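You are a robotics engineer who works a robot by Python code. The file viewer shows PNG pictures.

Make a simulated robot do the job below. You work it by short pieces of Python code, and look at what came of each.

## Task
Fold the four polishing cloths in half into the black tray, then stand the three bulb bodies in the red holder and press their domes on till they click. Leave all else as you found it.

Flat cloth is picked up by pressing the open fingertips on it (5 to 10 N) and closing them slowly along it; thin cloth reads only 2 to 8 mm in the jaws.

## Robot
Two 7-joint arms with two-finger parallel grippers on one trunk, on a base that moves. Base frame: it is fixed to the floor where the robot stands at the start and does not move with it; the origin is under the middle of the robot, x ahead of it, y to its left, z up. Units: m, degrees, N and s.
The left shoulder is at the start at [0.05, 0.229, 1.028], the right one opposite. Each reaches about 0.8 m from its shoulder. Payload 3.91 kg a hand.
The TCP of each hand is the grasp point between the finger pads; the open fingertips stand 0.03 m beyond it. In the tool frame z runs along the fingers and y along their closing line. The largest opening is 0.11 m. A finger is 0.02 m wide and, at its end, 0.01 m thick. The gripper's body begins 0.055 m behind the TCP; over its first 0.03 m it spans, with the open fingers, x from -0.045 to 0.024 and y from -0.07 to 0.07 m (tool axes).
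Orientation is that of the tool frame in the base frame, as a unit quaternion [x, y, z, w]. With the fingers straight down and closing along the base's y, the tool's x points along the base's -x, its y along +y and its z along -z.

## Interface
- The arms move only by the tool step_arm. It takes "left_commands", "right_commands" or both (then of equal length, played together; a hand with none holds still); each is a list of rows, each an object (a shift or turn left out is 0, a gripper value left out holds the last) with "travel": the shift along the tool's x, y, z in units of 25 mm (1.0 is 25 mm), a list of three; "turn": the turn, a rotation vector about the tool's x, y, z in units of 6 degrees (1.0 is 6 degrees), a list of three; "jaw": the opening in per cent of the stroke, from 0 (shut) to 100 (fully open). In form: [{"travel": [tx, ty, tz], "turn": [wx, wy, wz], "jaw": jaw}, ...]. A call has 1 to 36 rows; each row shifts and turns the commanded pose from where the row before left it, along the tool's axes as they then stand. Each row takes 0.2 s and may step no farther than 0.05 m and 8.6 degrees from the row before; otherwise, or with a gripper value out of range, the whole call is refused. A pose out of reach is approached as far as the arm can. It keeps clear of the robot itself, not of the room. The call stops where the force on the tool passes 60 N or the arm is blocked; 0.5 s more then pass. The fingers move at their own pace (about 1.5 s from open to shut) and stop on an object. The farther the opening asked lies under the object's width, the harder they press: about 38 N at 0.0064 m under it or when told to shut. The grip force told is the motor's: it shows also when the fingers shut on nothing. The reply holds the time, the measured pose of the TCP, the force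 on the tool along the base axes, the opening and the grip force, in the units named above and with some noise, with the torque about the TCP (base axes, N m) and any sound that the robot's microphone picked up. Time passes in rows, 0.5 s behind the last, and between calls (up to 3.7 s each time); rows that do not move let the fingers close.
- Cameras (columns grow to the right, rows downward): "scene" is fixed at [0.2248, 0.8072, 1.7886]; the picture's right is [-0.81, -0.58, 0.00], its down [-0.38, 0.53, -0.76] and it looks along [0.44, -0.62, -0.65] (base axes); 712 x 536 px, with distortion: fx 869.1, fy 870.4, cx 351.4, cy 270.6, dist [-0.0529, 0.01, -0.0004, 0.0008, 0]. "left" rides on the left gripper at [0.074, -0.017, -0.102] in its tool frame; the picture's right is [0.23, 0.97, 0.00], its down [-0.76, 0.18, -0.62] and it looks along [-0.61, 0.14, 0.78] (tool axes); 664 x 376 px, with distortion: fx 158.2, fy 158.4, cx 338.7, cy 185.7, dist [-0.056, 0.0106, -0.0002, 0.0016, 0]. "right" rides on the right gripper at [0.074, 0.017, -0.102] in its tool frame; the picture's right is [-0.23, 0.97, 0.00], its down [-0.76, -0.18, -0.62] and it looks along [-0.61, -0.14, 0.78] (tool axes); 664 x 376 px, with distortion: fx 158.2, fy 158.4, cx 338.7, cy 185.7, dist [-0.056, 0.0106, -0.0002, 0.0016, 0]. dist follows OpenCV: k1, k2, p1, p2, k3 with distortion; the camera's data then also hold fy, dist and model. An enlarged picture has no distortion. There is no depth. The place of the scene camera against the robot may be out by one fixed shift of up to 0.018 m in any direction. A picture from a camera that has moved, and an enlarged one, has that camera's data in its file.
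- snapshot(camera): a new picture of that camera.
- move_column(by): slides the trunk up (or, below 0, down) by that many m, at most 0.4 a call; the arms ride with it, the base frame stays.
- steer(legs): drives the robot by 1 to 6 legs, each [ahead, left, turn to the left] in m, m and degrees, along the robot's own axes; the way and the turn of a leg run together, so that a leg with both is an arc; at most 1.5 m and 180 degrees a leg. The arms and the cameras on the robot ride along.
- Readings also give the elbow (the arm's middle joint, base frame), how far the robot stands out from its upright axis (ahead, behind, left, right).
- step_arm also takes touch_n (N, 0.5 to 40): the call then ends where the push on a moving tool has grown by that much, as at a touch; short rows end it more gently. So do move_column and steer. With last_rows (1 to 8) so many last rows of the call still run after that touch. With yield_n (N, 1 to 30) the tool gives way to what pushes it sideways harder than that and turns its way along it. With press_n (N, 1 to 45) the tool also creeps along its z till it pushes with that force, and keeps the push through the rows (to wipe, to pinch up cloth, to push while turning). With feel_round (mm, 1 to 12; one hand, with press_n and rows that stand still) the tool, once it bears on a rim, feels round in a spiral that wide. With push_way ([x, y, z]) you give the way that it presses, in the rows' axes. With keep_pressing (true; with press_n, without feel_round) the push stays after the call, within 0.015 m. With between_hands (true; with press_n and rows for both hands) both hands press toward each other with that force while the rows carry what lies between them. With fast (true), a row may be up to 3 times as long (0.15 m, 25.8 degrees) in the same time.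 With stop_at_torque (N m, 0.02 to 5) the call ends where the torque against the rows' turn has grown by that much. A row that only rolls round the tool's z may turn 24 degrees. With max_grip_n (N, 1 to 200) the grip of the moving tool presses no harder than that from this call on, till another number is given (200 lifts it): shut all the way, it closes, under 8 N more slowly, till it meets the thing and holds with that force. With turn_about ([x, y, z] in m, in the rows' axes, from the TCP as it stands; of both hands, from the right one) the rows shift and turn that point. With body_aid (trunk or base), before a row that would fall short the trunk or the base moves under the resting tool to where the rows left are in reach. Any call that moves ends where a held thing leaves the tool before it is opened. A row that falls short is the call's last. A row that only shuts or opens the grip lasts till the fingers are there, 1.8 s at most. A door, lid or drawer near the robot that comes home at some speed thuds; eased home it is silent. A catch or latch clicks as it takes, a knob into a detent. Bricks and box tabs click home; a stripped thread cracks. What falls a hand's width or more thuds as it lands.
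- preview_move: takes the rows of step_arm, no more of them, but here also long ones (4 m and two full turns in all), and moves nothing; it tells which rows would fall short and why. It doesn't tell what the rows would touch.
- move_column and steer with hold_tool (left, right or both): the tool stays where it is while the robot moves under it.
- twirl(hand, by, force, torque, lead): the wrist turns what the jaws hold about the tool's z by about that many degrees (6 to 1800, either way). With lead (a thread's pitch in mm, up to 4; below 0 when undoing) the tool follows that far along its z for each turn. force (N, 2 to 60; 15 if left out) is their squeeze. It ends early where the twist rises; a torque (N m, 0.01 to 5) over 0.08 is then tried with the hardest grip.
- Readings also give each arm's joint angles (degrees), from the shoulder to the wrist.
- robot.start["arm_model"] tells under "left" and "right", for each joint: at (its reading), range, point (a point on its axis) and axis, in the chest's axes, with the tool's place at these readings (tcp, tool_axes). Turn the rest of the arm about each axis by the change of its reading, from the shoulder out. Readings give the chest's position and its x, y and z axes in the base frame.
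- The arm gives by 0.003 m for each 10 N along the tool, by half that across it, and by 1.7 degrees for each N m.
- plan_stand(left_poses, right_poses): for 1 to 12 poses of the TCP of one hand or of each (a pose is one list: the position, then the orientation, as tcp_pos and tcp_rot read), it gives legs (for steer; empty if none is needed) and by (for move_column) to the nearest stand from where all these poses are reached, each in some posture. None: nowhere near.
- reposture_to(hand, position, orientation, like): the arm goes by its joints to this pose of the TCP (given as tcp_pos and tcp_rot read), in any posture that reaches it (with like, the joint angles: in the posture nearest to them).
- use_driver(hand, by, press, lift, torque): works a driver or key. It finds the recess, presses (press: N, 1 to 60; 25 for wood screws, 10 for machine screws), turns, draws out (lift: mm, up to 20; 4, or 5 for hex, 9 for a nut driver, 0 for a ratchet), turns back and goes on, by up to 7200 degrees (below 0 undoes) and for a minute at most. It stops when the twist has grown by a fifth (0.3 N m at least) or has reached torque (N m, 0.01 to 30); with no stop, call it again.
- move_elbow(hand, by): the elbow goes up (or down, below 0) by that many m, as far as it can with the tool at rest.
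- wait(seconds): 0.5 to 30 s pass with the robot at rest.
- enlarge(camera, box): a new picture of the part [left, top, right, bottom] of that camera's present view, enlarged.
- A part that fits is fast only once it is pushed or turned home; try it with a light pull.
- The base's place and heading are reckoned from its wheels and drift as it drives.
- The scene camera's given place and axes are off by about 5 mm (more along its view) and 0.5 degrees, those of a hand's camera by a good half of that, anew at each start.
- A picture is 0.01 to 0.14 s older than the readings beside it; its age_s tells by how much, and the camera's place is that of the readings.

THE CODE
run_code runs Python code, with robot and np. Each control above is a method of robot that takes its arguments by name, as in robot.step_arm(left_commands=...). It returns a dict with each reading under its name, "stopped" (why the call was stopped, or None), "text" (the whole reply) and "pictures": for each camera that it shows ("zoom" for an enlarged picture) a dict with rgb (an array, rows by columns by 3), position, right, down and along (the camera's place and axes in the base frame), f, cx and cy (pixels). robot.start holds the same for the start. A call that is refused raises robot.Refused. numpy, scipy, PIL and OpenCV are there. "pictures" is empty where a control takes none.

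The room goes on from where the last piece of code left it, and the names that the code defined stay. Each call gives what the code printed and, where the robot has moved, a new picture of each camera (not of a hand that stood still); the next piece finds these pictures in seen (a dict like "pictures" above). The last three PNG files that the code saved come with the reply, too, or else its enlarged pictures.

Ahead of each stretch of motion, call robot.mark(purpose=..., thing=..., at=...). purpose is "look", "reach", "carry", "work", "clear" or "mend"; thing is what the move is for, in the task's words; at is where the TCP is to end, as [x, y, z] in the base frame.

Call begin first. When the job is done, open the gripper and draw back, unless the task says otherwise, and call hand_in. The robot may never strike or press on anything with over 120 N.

Request:
begin()

```text
The code runs in /workdir/runs/start0.
clock: 0.0
left_tcp_pos: [0.4623, 0.132, 1.0264]
left_tcp_rot: [0.001, 1.0, 0.002, 0.001]
left_force: [0.0, 0.0, 0.0]
left_moment: [0.0, 0.0, 0.0]
left_width: 0.11
left_grip_force: 0.0
left_joint angles: [122.7, 30.7, -101.5, 89.0, 117.5, -96.5, 56.9]
left_elbow: [0.285, 0.3708, 1.174]
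right_tcp_pos: [0.3866, -0.1618, 1.0324]
right_tcp_rot: [0.001, 1.0, -0.005, 0.001]
right_force: [0.0, 0.0, 0.0]
right_moment: [0.0, 0.0, 0.0]
right_width: 0.11
right_grip_force: 0.1
right_joint angles: [127.9, 41.9, -99.8, 107.2, -59.0, 97.4, -115.1]
right_elbow: [0.245, -0.4211, 1.175]
trunk travel left (down, up): [-0.248, 0.255]
robot x, y, heading: [-0.0023, -0.0022, 0.1]
stands out: [0.51, 0.3, 0.44, 0.48]
chest position: [-0.0, 0.0001, 1.0281]
chest axes: [[1.0, 0.0, 0.0], [0.0, 1.0, 0.0], [0.0, 0.0, 1.0]]
at 0 s; pictures: scene, right, left
```

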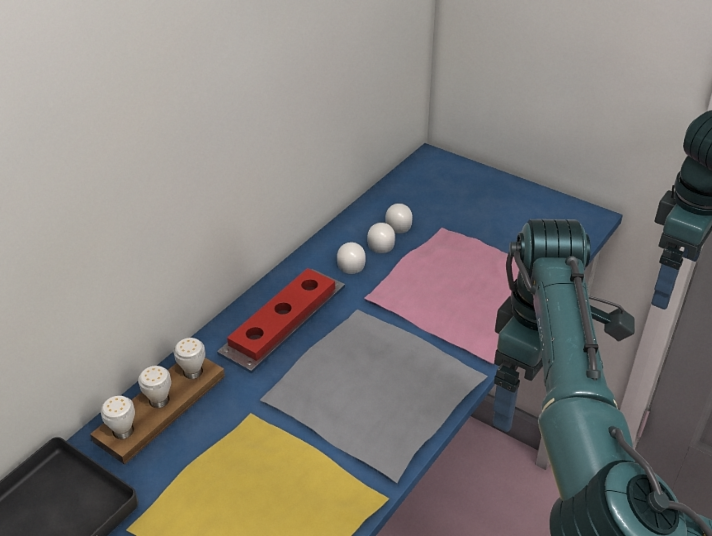

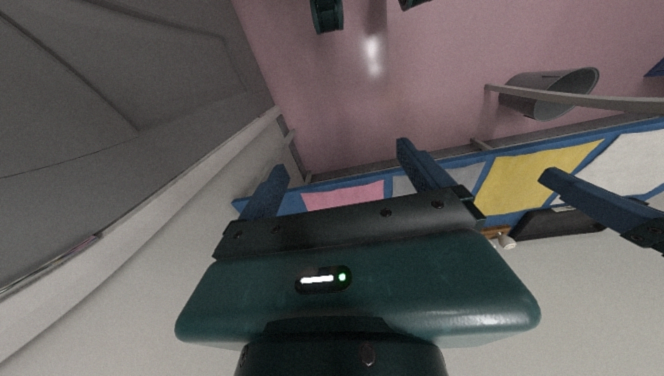

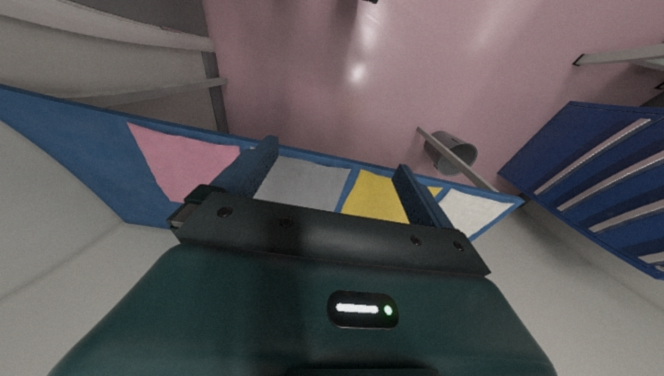

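```python
import pprint
s=robot.start
print(s.keys())
for k,v in s.items():
    if k not in('pictures',): pprint.pprint((k,v))
for k,p in s['pictures'].items():
    print(k,{a:(b if a!='rgb' else b.shape) for a,b in p.items()})
print([m for m in dir(robot) if not m.startswith('_')])
import time
```

```text
dict_keys(['stopped', 'text', 'clock', 'left_tcp_pos', 'left_tcp_rot', 'left_force', 'left_moment', 'left_width', 'left_grip_force', 'left_joint angles', 'left_elbow', 'right_tcp_pos', 'right_tcp_rot', 'right_force', 'right_moment', 'right_width', 'right_grip_force', 'right_joint angles', 'right_elbow', 'trunk travel left (down, up)', 'robot x, y, heading', 'stands out', 'chest position', 'chest axes', 'pictures', 'arm_model'])
('stopped', None)
('text',
 'clock: 0.0\n'
 'left_tcp_pos: [0.4623, 0.132, 1.0264]\n'
 'left_tcp_rot: [0.001, 1.0, 0.002, 0.001]\n'
 'left_force: [0.0, 0.0, 0.0]\n'
 'left_moment: [0.0, 0.0, 0.0]\n'
 'left_width: 0.11\n'
 'left_grip_force: 0.0\n'
 'left_joint angles: [122.7, 30.7, -101.5, 89.0, 117.5, -96.5, 56.9]\n'
 'left_elbow: [0.285, 0.3708, 1.174]\n'
 'right_tcp_pos: [0.3866, -0.1618, 1.0324]\n'
 'right_tcp_rot: [0.001, 1.0, -0.005, 0.001]\n'
 'right_force: [0.0, 0.0, 0.0]\n'
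 'right_moment: [0.0, 0.0, 0.0]\n'
 'right_width: 0.11\n'
 'right_grip_force: 0.1\n'
 'right_joint angles: [127.9, 41.9, -99.8, 107.2, -59.0, 97.4, -115.1]\n'
 'right_elbow: [0.245, -0.4211, 1.175]\n'
 'trunk travel left (down, up): [-0.248, 0.255]\n'
 'robot x, y, heading: [-0.0023, -0.0022, 0.1]\n'
 'stands out: [0.51, 0.3, 0.44, 0.48]\n'
 'chest position: [-0.0, 0.0001, 1.0281]\n'
 'chest axes: [[1.0, 0.0, 0.0], [0.0, 1.0, 0.0], [0.0, 0.0, 1.0]]')
('clock', 0.0)
('left_tcp_pos', [0.4623, 0.132, 1.0264])
('left_tcp_rot', [0.001, 1.0, 0.002, 0.001])
('left_force', [0.0, 0.0, 0.0])
('left_moment', [0.0, 0.0, 0.0])
('left_width', 0.11)
('left_grip_force', 0.0)
('left_joint angles', [122.7, 30.7, -101.5, 89.0, 117.5, -96.5, 56.9])
('left_elbow', [0.285, 0.3708, 1.174])
('right_tcp_pos', [0.3866, -0.1618, 1.0324])
('right_tcp_rot', [0.001, 1.0, -0.005, 0.001])
('right_force', [0.0, 0.0, 0.0])
('right_moment', [0.0, 0.0, 0.0])
('right_width', 0.11)
('right_grip_force', 0.1)
('right_joint angles', [127.9, 41.9, -99.8, 107.2, -59.0, 97.4, -115.1])
('right_elbow', [0.245, -0.4211, 1.175])
('trunk travel left (down, up)', [-0.248, 0.255])
('robot x, y, heading', [-0.0023, -0.0022, 0.1])
('stands out', [0.51, 0.3, 0.44, 0.48])
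('chest position', [-0.0, 0.0001, 1.0281])
('chest axes', [[1.0, 0.0, 0.0], [0.0, 1.0, 0.0], [0.0, 0.0, 1.0]])
('arm_model',
 {'left': {'at': [122.68, 30.74, -101.5, 88.99, 117.49, -96.49, 56.87],
           'axis': [[0.0, -1.0, 0.0],
                    [-0.5399, 0.0, 0.8417],
                    [-0.7235, -0.5111, -0.4641],
                    [0.4433, 0.1713, -0.8798],
                    [-0.5418, 0.8332, -0.1108],
                    [-0.8381, -0.5455, -0.0039],
                    [-0.002, -0.0041, 1.0]],
           'point': [[0.05, 0.1646, 0.0],
                     [0.05, 0.229, 0.0],
                     [0.1173, 0.2765, 0.0432],
                     [0.2849, 0.3706, 0.1459],
                     [0.3512, 0.3011, 0.1658],
                     [0.4617, 0.1311, 0.1884],
                     [0.4618, 0.1314, 0.1334]],
           'range': [[-66.0, 170.0],
                     [-23.0, 147.0],
                     [-147.0, 147.0],
                     [2.0, 144.0],
                     [-164.0, 164.0],
                     [-115.0, 115.0],
                     [-172.0, 172.0]],
           'slides': [False, False, False, False, False, False, False],
           'tcp': [0.4621, 0.1319, -0.0016],
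           'tool_axes': [[-1.0, 0.0012, -0.002],
                         [0.0012, 1.0, 0.0041],
                         [0.002, 0.0041, -1.0]]},
  'right': {'at': [127.91, 41.86, -99.81, 107.16, -58.97, 97.43, -115.12],
            'axis': [[0.0, -1.0, 0.0],
                     [0.6145, 0.0, -0.789],
                     [0.5876, -0.6674, 0.4576],
                     [-0.5158, 0.1269, 0.8473],
                     [0.4224, 0.8981, 0.1226],
                     [-0.9046, 0.4262, -0.006],
                     [0.0026, -0.0086, -1.0]],
            'point': [[0.05, -0.1646, 0.0],
                      [0.05, -0.229, 0.0],
                      [0.1046, -0.2911, 0.0426],
                      [0.2446, -0.4212, 0.1472],
                      [0.3001, -0.3434, 0.1694],
                      [0.3862, -0.1602, 0.1944],
                      [0.3864, -0.1607, 0.1394]],
            'range': [[-66.0, 170.0],
                      [-23.0, 147.0],
                      [-147.0, 147.0],
                      [2.0, 144.0],
                      [-164.0, 164.0],
                      [-115.0, 115.0],
                      [-172.0, 172.0]],
            'slides': [False, False, False, False, False, False, False],
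            'tcp': [0.3867, -0.1618, 0.0044],
            'tool_axes': [[-1.0, 0.0019, -0.0026],
                          [0.002, 1.0, -0.0086],
                          [0.0026, -0.0086, -1.0]]}})
scene {'position': array([0.2248, 0.8072, 1.7886]), 'right': array([-0.8127, -0.5826,  0.    ]), 'down': array([-0.3772,  0.5262, -0.7622]), 'along': array([ 0.444 , -0.6194, -0.6474]), 'f': 869.1, 'cx': 351.4, 'cy': 270.6, 'fy': 870.4, 'dist': array([-0.0529,  0.01  , -0.0004,  0.0008,  0.    ]), 'model': 'radial', 'age_s': 0.045, 'rgb': (536, 712, 3)}
right {'position': array([ 0.3132, -0.1448,  1.1337]), 'right': array([ 0.2288,  0.9734, -0.0106]), 'down': array([ 0.7608, -0.1721,  0.6257]), 'along': array([ 0.6072, -0.1512, -0.78  ]), 'f': 158.2, 'cx': 338.7, 'cy': 185.7, 'fy': 158.4, 'dist': array([-0.056 ,  0.0106, -0.0002,  0.0016,  0.    ]), 'model': 'radial', 'age_s': 0.032, 'rgb': (376, 664, 3)}
left {'position': array([0.3891, 0.114 , 1.1283]), 'right': array([-0.226 ,  0.9741,  0.0016]), 'down': array([0.7616, 0.1757, 0.6237]), 'along': array([ 0.6073,  0.1422, -0.7816]), 'f': 158.2, 'cx': 338.7, 'cy': 185.7, 'fy': 158.4, 'dist': array([-0.056 ,  0.0106, -0.0002,  0.0016,  0.    ]), 'model': 'radial', 'age_s': 0.031, 'rgb': (376, 664, 3)}
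['Refused', 'start']
at 0 s; pictures: none, as the robot has not moved
```

```python
from PIL import Image
import cv2
def sv(p,name,scale=1):
    im=Image.fromarray(p['rgb'] if isinstance(p,dict) else p)
    if scale!=1: im=im.resize((int(im.width*scale),int(im.height*scale)),Image.LANCZOS)
    im.save(name)
Z={}
for n,b in dict(bod=[80,320,240,470],hold=[205,255,355,380],dom=[320,185,430,290]).items():
    r=robot.enlarge(camera='scene',box=b)
    Z[n]=r['pictures']['zoom']
    print(r['text'],{a:(b if a!='rgb' else b.shape) for a,b in Z[n].items()})
    sv(Z[n],n+'.png')
```

```text
3.56 times; it has an f, cx and cy of its own {'position': array([0.2248, 0.8072, 1.7886]), 'right': array([-0.8127, -0.5826,  0.    ]), 'down': array([-0.3772,  0.5262, -0.7622]), 'along': array([ 0.444 , -0.6194, -0.6474]), 'f': 3091.0, 'cx': 1041.3, 'cy': -175.8, 'age_s': 0.045, 'rgb': (539, 712, 3)}
4.31 times; it has an f, cx and cy of its own {'position': array([0.2248, 0.8072, 1.7886]), 'right': array([-0.8127, -0.5826,  0.    ]), 'down': array([-0.3772,  0.5262, -0.7622]), 'along': array([ 0.444 , -0.6194, -0.6474]), 'f': 3743.1, 'cx': 664.4, 'cy': 66.9, 'age_s': 0.045, 'rgb': (539, 712, 3)}
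5.14 times; it has an f, cx and cy of its own {'position': array([0.2248, 0.8072, 1.7886]), 'right': array([-0.8127, -0.5826,  0.    ]), 'down': array([-0.3772,  0.5262, -0.7622]), 'along': array([ 0.444 , -0.6194, -0.6474]), 'f': 4463.4, 'cx': 234.8, 'cy': 439.3, 'age_s': 0.045, 'rgb': (539, 712, 3)}
at 0 s; pictures: bod.png, hold.png, dom.png
```

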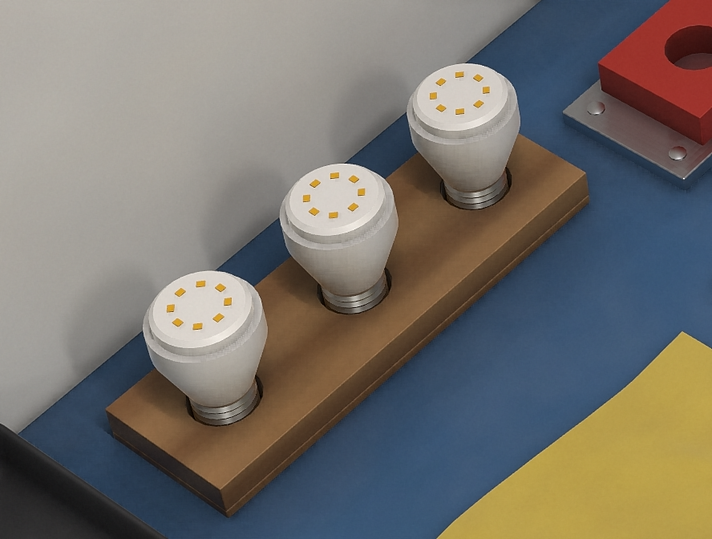

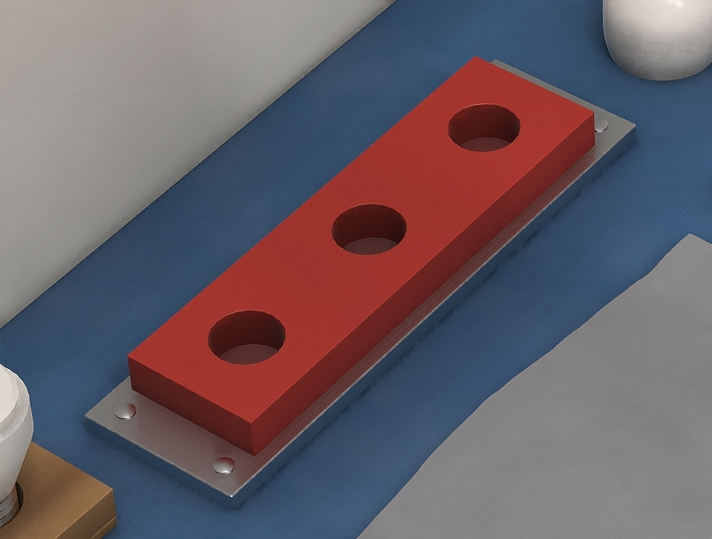

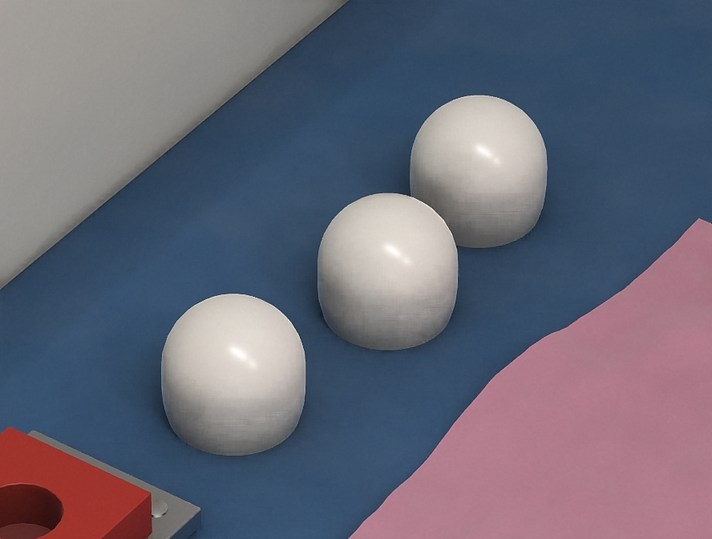

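```python
for n,(c,b) in dict(l1=('left',[300,120,560,270]),r1=('right',[440,80,664,270]),l2=('left',[90,80,350,240])).items():
    r=robot.enlarge(camera=c,box=b)
    Z[n]=r['pictures']['zoom']
    print(r['text'],{a:(b if a!='rgb' else b.shape) for a,b in Z[n].items()})
    sv(Z[n],n+'.png',1.5)
```

```text
2.34 times; it has an f, cx and cy of its own {'position': array([0.3891, 0.114 , 1.1283]), 'right': array([-0.226 ,  0.9741,  0.0016]), 'down': array([0.7616, 0.1757, 0.6237]), 'along': array([ 0.6073,  0.1422, -0.7816]), 'f': 370.3, 'cx': 100.7, 'cy': 164.6, 'age_s': 0.031, 'rgb': (377, 664, 3)}
1.85 times; it has an f, cx and cy of its own {'position': array([ 0.3132, -0.1448,  1.1337]), 'right': array([ 0.2288,  0.9734, -0.0106]), 'down': array([ 0.7608, -0.1721,  0.6257]), 'along': array([ 0.6072, -0.1512, -0.78  ]), 'f': 292.3, 'cx': -56.6, 'cy': 209.3, 'age_s': 0.032, 'rgb': (377, 664, 3)}
2.18 times; it has an f, cx and cy of its own {'position': array([0.3891, 0.114 , 1.1283]), 'right': array([-0.226 ,  0.9741,  0.0016]), 'down': array([0.7616, 0.1757, 0.6237]), 'along': array([ 0.6073,  0.1422, -0.7816]), 'f': 345.0, 'cx': 614.6, 'cy': 248.0, 'age_s': 0.031, 'rgb': (377, 664, 3)}
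at 0 s; pictures: l1.png, r1.png, l2.png
```

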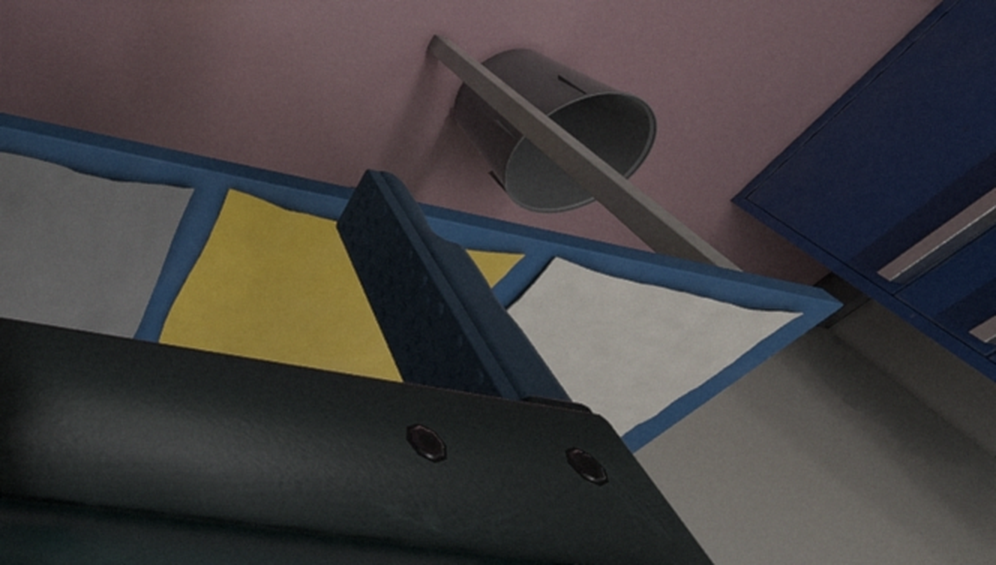

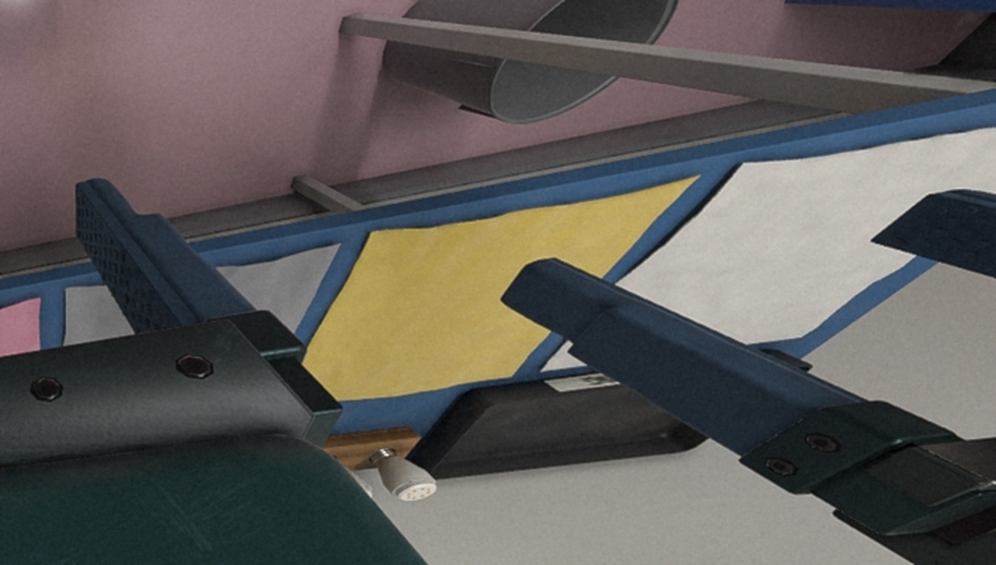

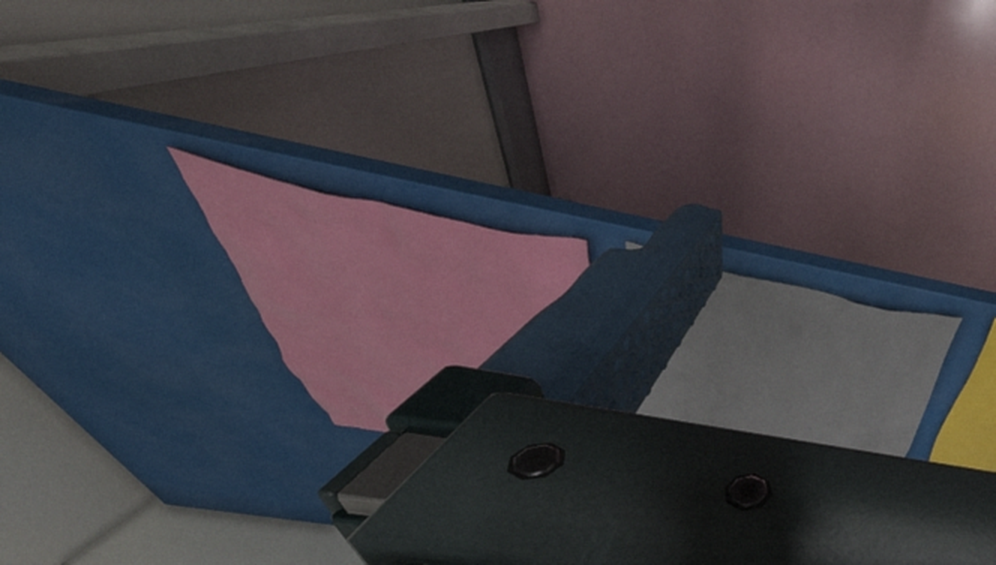

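```python
from scipy.spatial.transform import Rotation as Rot
def ray(p,u,v):
    fy=p.get('fy',p['f'])
    if 'dist' in p and p['dist'] is not None:
        K=np.array([[p['f'],0,p['cx']],[0,fy,p['cy']],[0,0,1.]])
        x,y=cv2.undistortPointsIter(np.array([[[u,v]]],float),K,np.array(p['dist'],float),None,None,(3,100,1e-9))[0,0]
    else:
        x,y=(u-p['cx'])/p['f'],(v-p['cy'])/fy
    d=x*np.array(p['right'])+y*np.array(p['down'])+np.array(p['along'])
    return np.array(p['position'],float),d/np.linalg.norm(d)
def onz(p,u,v,z):
    o,d=ray(p,u,v); return o+d*(z-o[2])/d[2]
def proj(p,X):
    X=np.atleast_2d(np.array(X,float))-np.array(p['position'])
    x=X@np.array(p['right']);y=X@np.array(p['down']);z=X@np.array(p['along'])
    x=x/z;y=y/z
    if 'dist' in p and p['dist'] is not None:
        k1,k2,p1,p2,k3=p['dist'];r2=x*x+y*y;f=1+k1*r2+k2*r2**2+k3*r2**3
        x,y=x*f+2*p1*x*y+p2*(r2+2*x*x),y*f+p1*(r2+2*y*y)+2*p2*x*y
    return np.stack([x*p['f']+p['cx'],y*p.get('fy',p['f'])+p['cy']],-1).squeeze()
def tri(*obs):
    A=np.zeros((3,3));b=np.zeros(3);rs=[]
    for p,u,v in obs:
        o,d=ray(p,u,v);M=np.eye(3)-np.outer(d,d);A+=M;b+=M@o;rs.append((o,M))
    X=np.linalg.solve(A,b)
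    return X,[round(float(np.linalg.norm(M@(X-o))),4) for o,M in rs]
np.set_printoptions(precision=4,suppress=True,linewidth=160)
S0=s['pictures']['scene'];L0=s['pictures']['left'];R0=s['pictures']['right']
l1,r1,l2=Z['l1'],Z['r1'],Z['l2']
f=lambda p,u,v:(p,u/1.5,v/1.5)
print('grey near-left',tri((S0,397,483),f(l1,194,188),f(r1,341,243)))
print('yellow near-right',tri((S0,388,498),f(l1,230,189),f(r1,371,230)))
print('grey near-right',tri((S0,487,376),f(l2,626,242),f(r1,65,288)))
print('pink far-right',tri((S0,441,228),f(l2,335,424)))
print('table far right',tri((S0,425,143),f(l2,165,503)))
print('yellow near-left',tri(f(l1,524,254),f(r1,699,176)))
print('white near-right',tri(f(l1,556,257),f(r1,742,163)))
sv(S0,'s.png',2)
```

```text
grey near-left (array([0.5944, 0.1858, 0.7848]), [0.0051, 0.0086, 0.0066])
yellow near-right (array([0.5909, 0.2119, 0.781 ]), [0.0059, 0.0093, 0.008])
grey near-right (array([ 0.5895, -0.0613,  0.7847]), [0.0069, 0.0067, 0.0034])
pink far-right (array([ 0.8514, -0.3548,  0.7768]), [0.005, 0.005])
table far right (array([ 1.0461, -0.6102,  0.7663]), [0.0044, 0.0044])
yellow near-left (array([0.6334, 0.5329, 0.723 ]), [0.0002, 0.0002])
white near-right (array([0.6333, 0.5727, 0.716 ]), [0.0005, 0.0005])
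at 0 s; pictures: s.png
```

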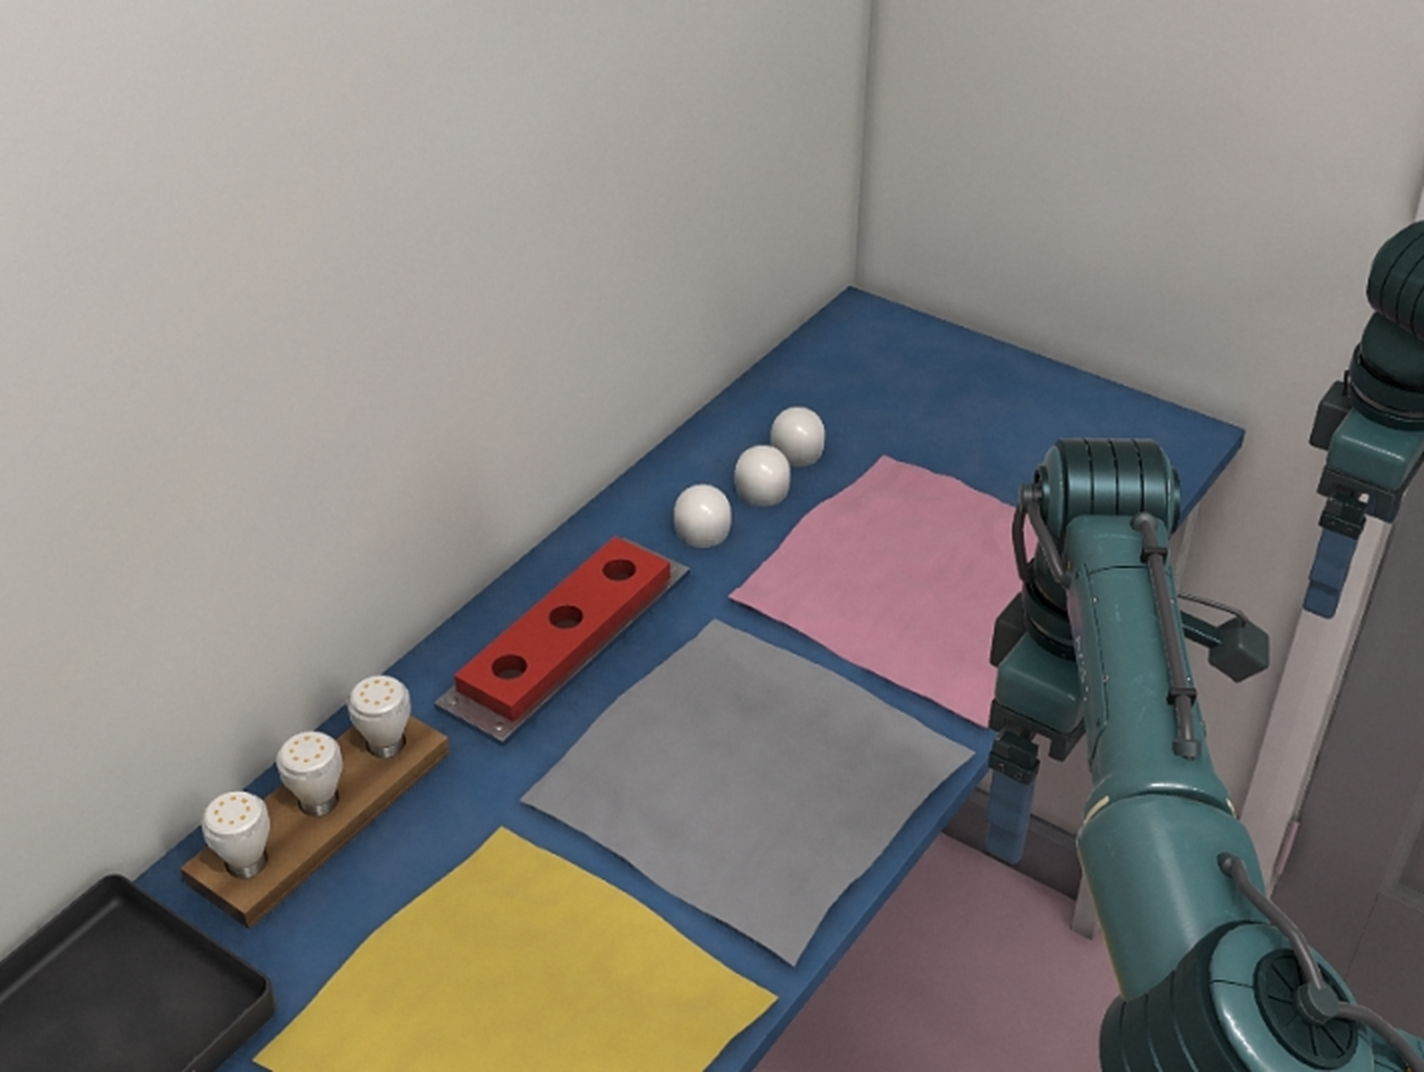

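```python
def ortho(p,z,xr=(0.5,1.1),yr=(-0.65,0.95),res=0.001,grid=0.1):
    xs=np.arange(xr[1],xr[0],-res);ys=np.arange(yr[1],yr[0],-res)
    Y,X=np.meshgrid(ys,xs)
    P=np.stack([X.ravel(),Y.ravel(),np.full(X.size,z)],1)
    uv=proj(p,P).astype(np.float32)
    D=P-np.array(p['position']);zz=D@np.array(p['along'])
    rr=np.hypot(D@np.array(p['right']),D@np.array(p['down']))/np.maximum(zz,1e-6)
    uv[(zz<=0.005)|(rr>3.2)]=-10
    im=cv2.remap(p['rgb'],uv[:,0].reshape(X.shape),uv[:,1].reshape(X.shape),cv2.INTER_CUBIC)
    im=np.ascontiguousarray(im)
    if grid:
        ov=im.copy()
        for x in np.arange(np.ceil(xr[0]/grid)*grid,xr[1],grid):
            r=int(round((xr[1]-x)/res));cv2.line(ov,(0,r),(im.shape[1],r),(0,255,0),1);cv2.putText(im,'%.2f'%x,(2,r-2),0,0.45,(0,255,0));cv2.putText(ov,'%.2f'%x,(2,r-2),0,0.45,(0,255,0))
        for y in np.arange(np.ceil(yr[0]/grid)*grid,yr[1],grid):
            c=int(round((yr[1]-y)/res));cv2.line(ov,(c,0),(c,im.shape[0]),(0,255,0),1);cv2.putText(im,'%.2f'%y,(c+2,12),0,0.45,(0,255,0));cv2.putText(ov,'%.2f'%y,(c+2,12),0,0.45,(0,255,0))
        im=cv2.addWeighted(im,0.7,ov,0.3,0)
    return im
sv(ortho(S0,0.775),'a.png');sv(ortho(L0,0.775),'b.png');sv(ortho(R0,0.775),'c.png')
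```

```text
at 0 s; pictures: a.png, b.png, c.png
```

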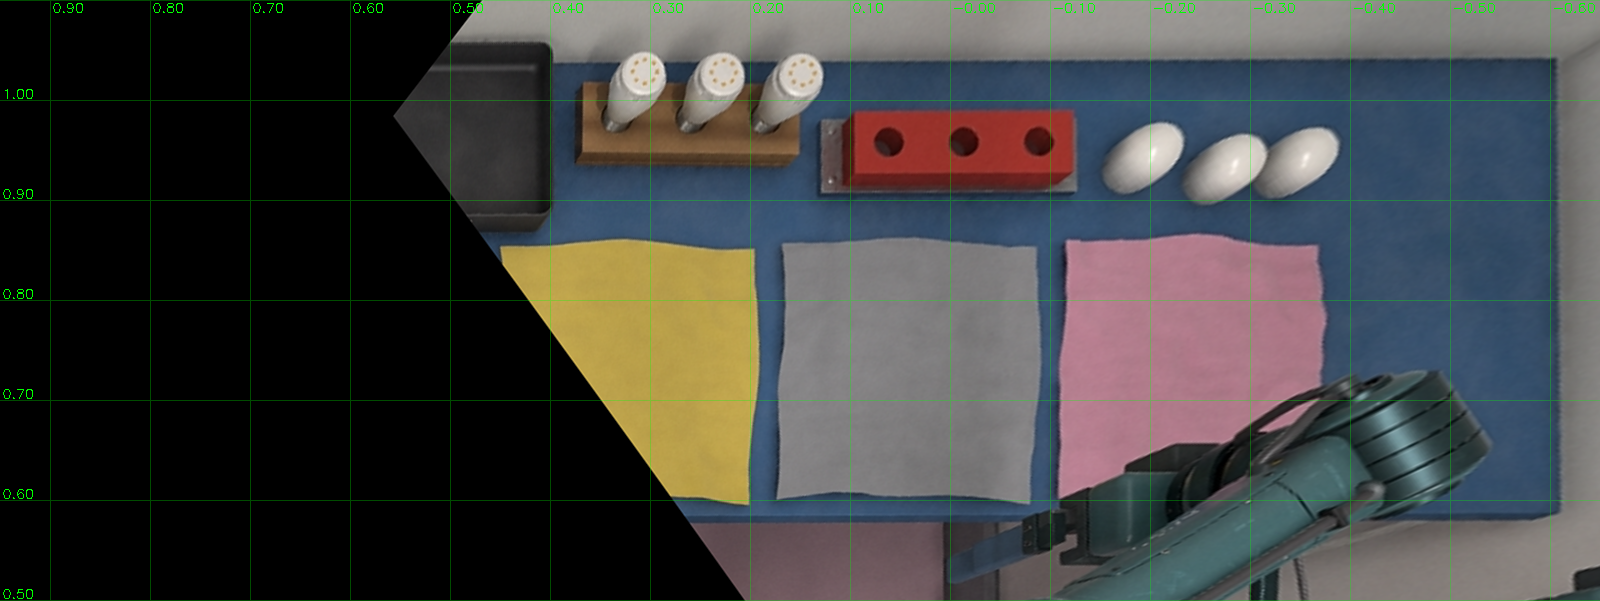

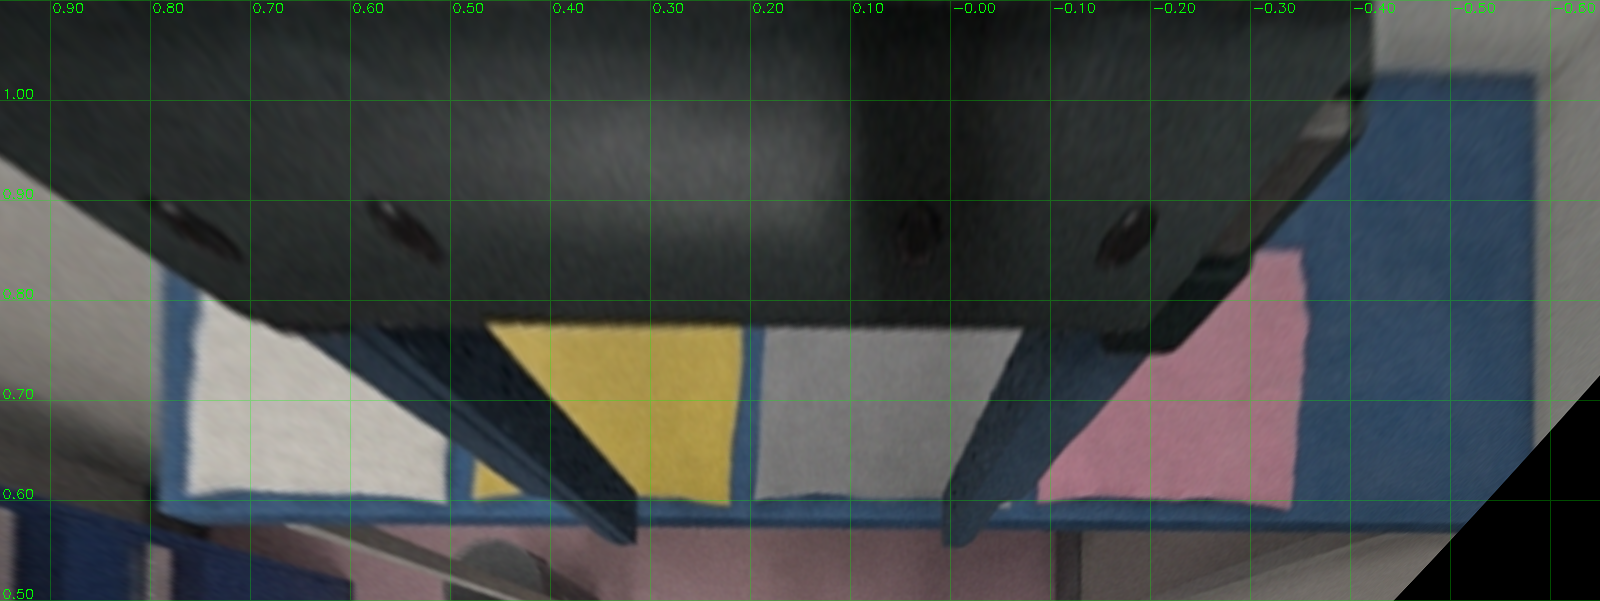

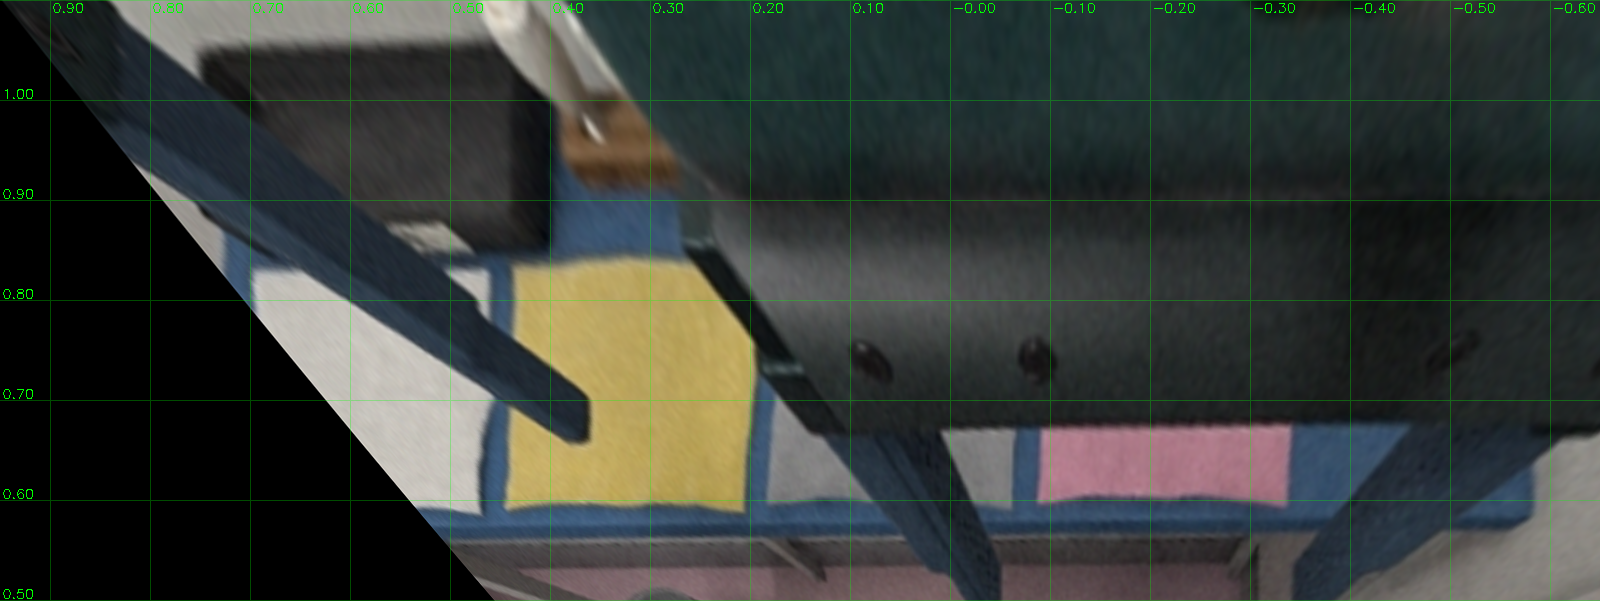

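```python
sv(ortho(L0,0.0,xr=(-0.6,1.3),yr=(-1.0,1.9),res=0.002,grid=0.2),'a.png');sv(ortho(R0,0.0,xr=(-0.6,1.3),yr=(-1.0,1.9),res=0.002,grid=0.2),'b.png')
a=np.vstack([L0['rgb'],R0['rgb']]);a=(255*(a/255.)**0.6).astype(np.uint8);sv(a,'c.png',2)
```

```text
at 0 s; pictures: a.png, b.png, c.png
```

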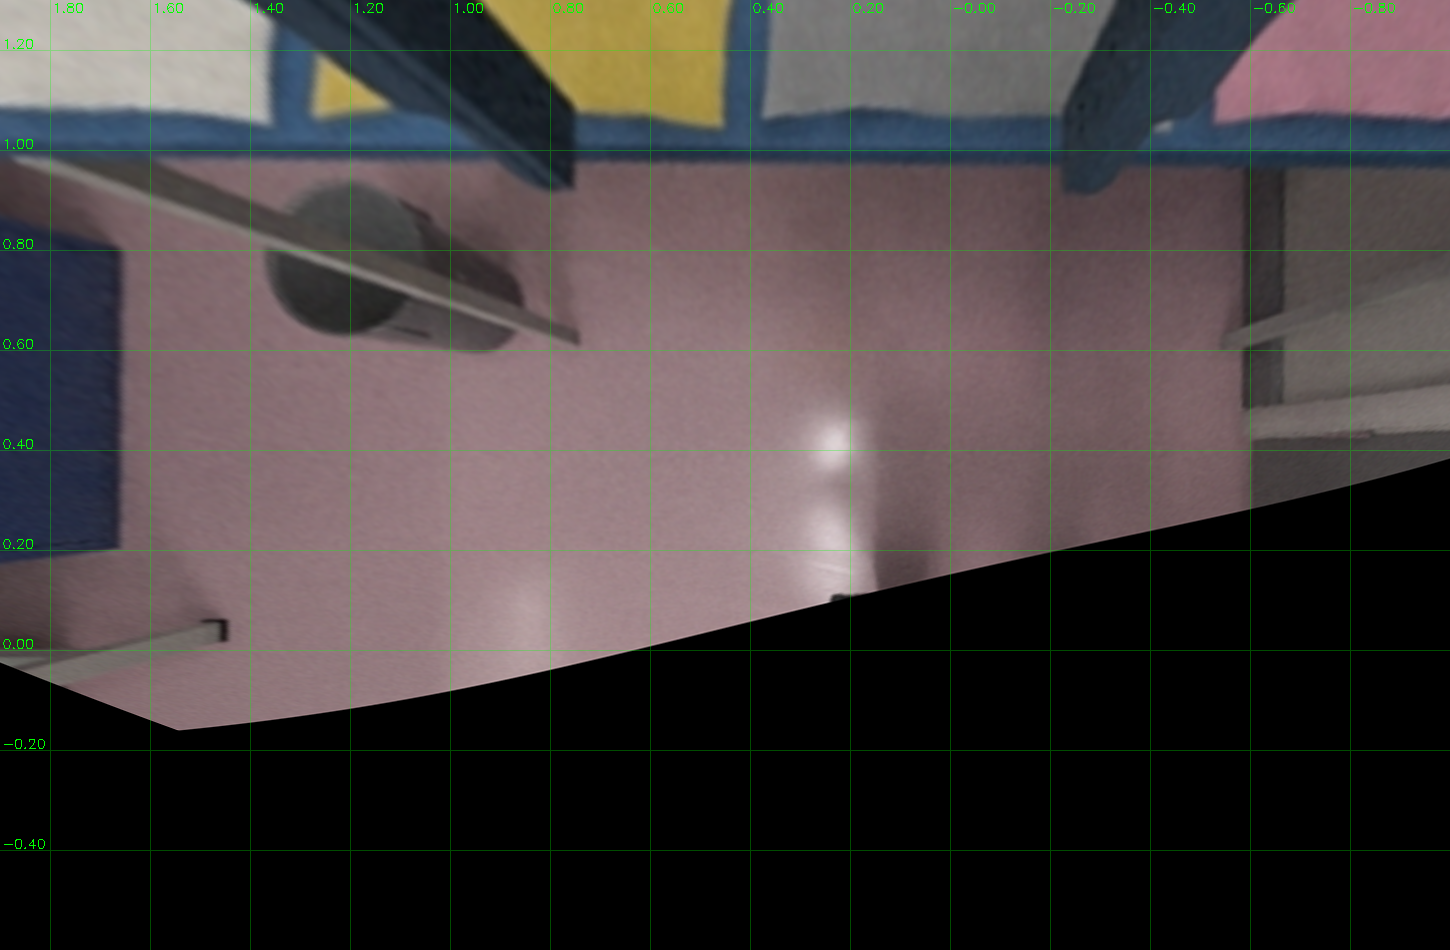

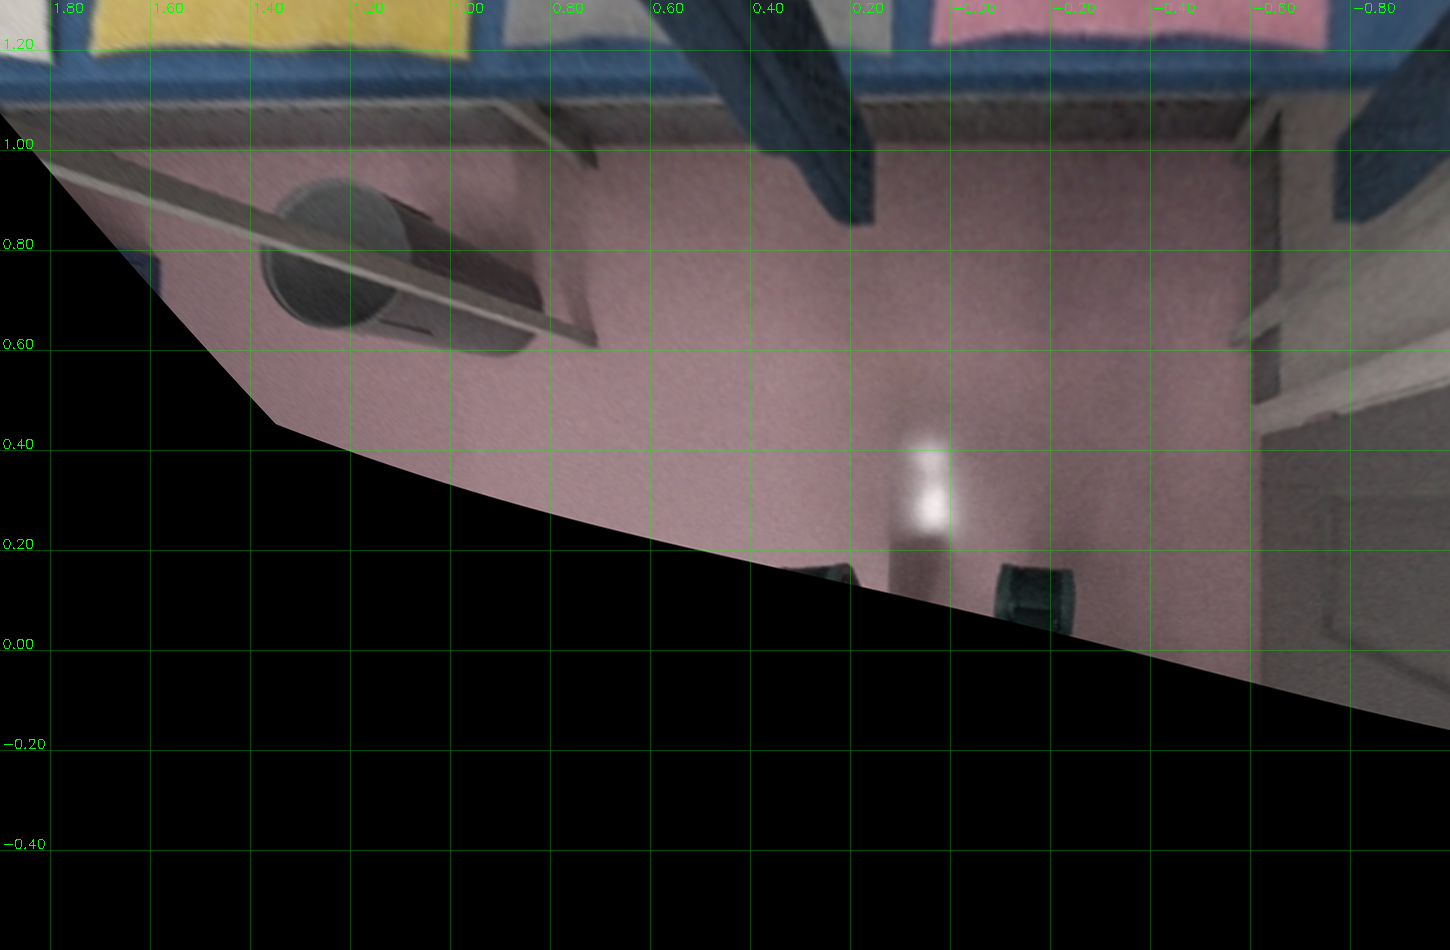

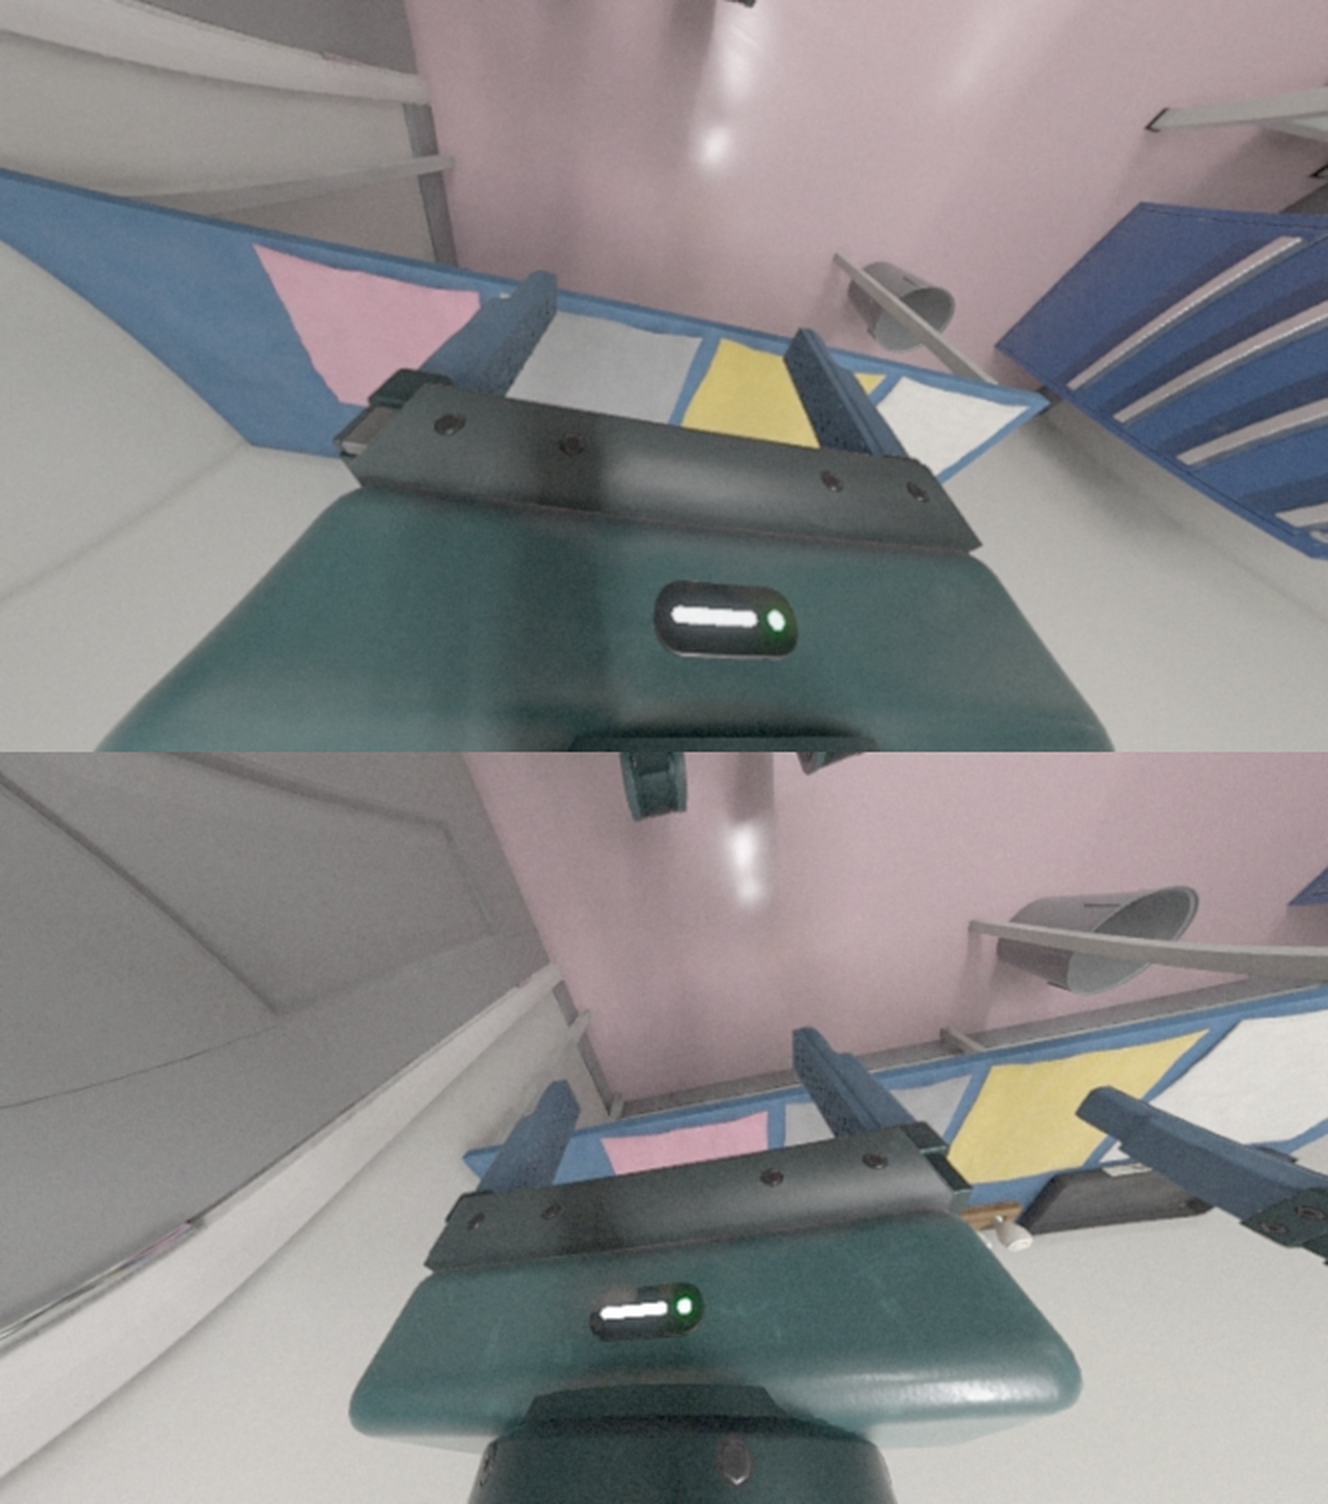

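```python
from scipy.spatial.transform import Slerp
from scipy.interpolate import CubicSpline, PchipInterpolator
from scipy.optimize import least_squares
st=dict(s)
LOG=[]
def upd(r,show=True):
    for k,v in r.items():
        if k!='pictures': st[k]=v
    if show:
        print('t',r.get('clock'),'stopped:',r.get('stopped'))
        for h in('left','right'):
            if h+'_tcp_pos' in r: print(' ',h,r[h+'_tcp_pos'],r[h+'_tcp_rot'],'F',r[h+'_force'],'w',r[h+'_width'],'g',r[h+'_grip_force'],'q',r.get(h+'_joint angles'),'el',r.get(h+'_elbow'))
        known=('clock','left_','right_','trunk','chest axes')
        for l in r['text'].split('\n'):
            if not l.startswith(known): print('  |',l)
    return r
def pose(h): return np.array(st[h+'_tcp_pos'],float),Rot.from_quat(st[h+'_tcp_rot'])
RD=Rot.from_quat([0,1,0,0])
def ori(yaw=0,tilt=0,roll=0):
    # yaw about z, then tilt (fingers point forward +x) about base y, roll about base x
    return Rot.from_euler('x',roll,degrees=True)*Rot.from_euler('y',-tilt,degrees=True)*Rot.from_euler('z',yaw,degrees=True)*RD
def torows(p0,R0_,P,Rs,J=None):
    rows=[];p,R=p0,R0_
    for i,(q,Q) in enumerate(zip(P,Rs)):
        row=dict(travel=(R.inv().apply(q-p)/0.025).round(5).tolist(),turn=(np.degrees((R.inv()*Q).as_rotvec())/6).round(5).tolist())
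        if J is not None and J[i] is not None: row['jaw']=float(J[i])
        rows.append(row);p,R=q,Q
    return rows
def curve(p0,R0_,vias,n=400):
    # smooth dense curve through vias [(pos,Rot)], returns positions, rotations, cost (rows at full speed)
    P=np.array([p0]+[v[0] for v in vias],float);Rs=Rot.concatenate([R0_]+[v[1] for v in vias])
    d=[max(np.linalg.norm(P[i+1]-P[i])/0.04,np.degrees((Rs[i].inv()*Rs[i+1]).magnitude())/7.,1e-3) for i in range(len(vias))]
    return P,Rs,np.array(d)
def plan(targets,speed=1.0,jaw=None,n=None,ease=True,start=None):
    # targets: {hand:[(pos,Rot),...]} same number of vias for both; jaw: {hand:value or (value,fraction)}
    C={h:curve(*(start[h] if start else pose(h)),v) for h,v in targets.items()}
    d=np.max([c[2] for c in C.values()],0);t=np.r_[0,np.cumsum(d)]
    N=n or max(2,int(np.ceil(t[-1]/speed+(2 if ease else 0))))
    while True:
        if ease:
            w=np.minimum(1,np.minimum(np.arange(N)+1,N-np.arange(N))/2.5)
        else: w=np.ones(N)
        u=np.cumsum(w)/w.sum()*t[-1];u[-1]=t[-1]
        out={};ok=True
        for h,(P,Rs,_) in C.items():
            pp=PchipInterpolator(t,P)(u);rr=Slerp(t,Rs)(np.clip(u,0,t[-1]))
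            J=None
            if jaw and h in jaw:
                j=jaw[h];j,fr=(j if isinstance(j,tuple) else (j,0))
                J=[j if i>=int(fr*N) else None for i in range(N)]
            out[h+'_commands']=rows=torows(P[0],Rs[0],pp,rr,J)
            if max(np.linalg.norm(r['travel']) for r in rows)>1.96 or max(np.linalg.norm(r['turn']) for r in rows)>1.4: ok=False
        if ok: return out
        N+=1
def go(targets,speed=1.0,jaw=None,n=None,ease=True,show=True,**kw):
    c=plan(targets,speed,jaw,n,ease)
    return upd(robot.step_arm(**c,**kw),show)
def prev(targets,**kw):
    c=plan(targets,**kw);r=robot.preview_move(**c);print(len(list(c.values())[0]),'rows:',r['text']);return r
V=lambda *a:np.array(a,float)
# emulate the base at (0.27,0): pink pinch
b=V(0.27,0,0)
r=prev({'left':[(V(0.725,-0.12,0.87)-b,ori(-90))],'right':[(V(0.725,-0.31,0.87)-b,ori(-90))]})
print(r.keys())
b=V(0.30,0.5,0)
r=prev({'left':[(V(0.725,0.645,0.95)-b,ori(-90)),(V(0.98,0.645,0.93)-b,ori(-90,40)),(V(0.885,0.645,0.805)-b,ori(-90,40))],'right':[(V(0.725,0.455,0.95)-b,ori(-90)),(V(0.98,0.455,0.93)-b,ori(-90,40)),(V(0.885,0.455,0.805)-b,ori(-90,40))]})
```

```text
15 rows: every row is in reach
dict_keys(['stopped', 'text', 'every row is in reach', 'pictures'])
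30 rows: every row is in reach
at 0 s; pictures: scene
```

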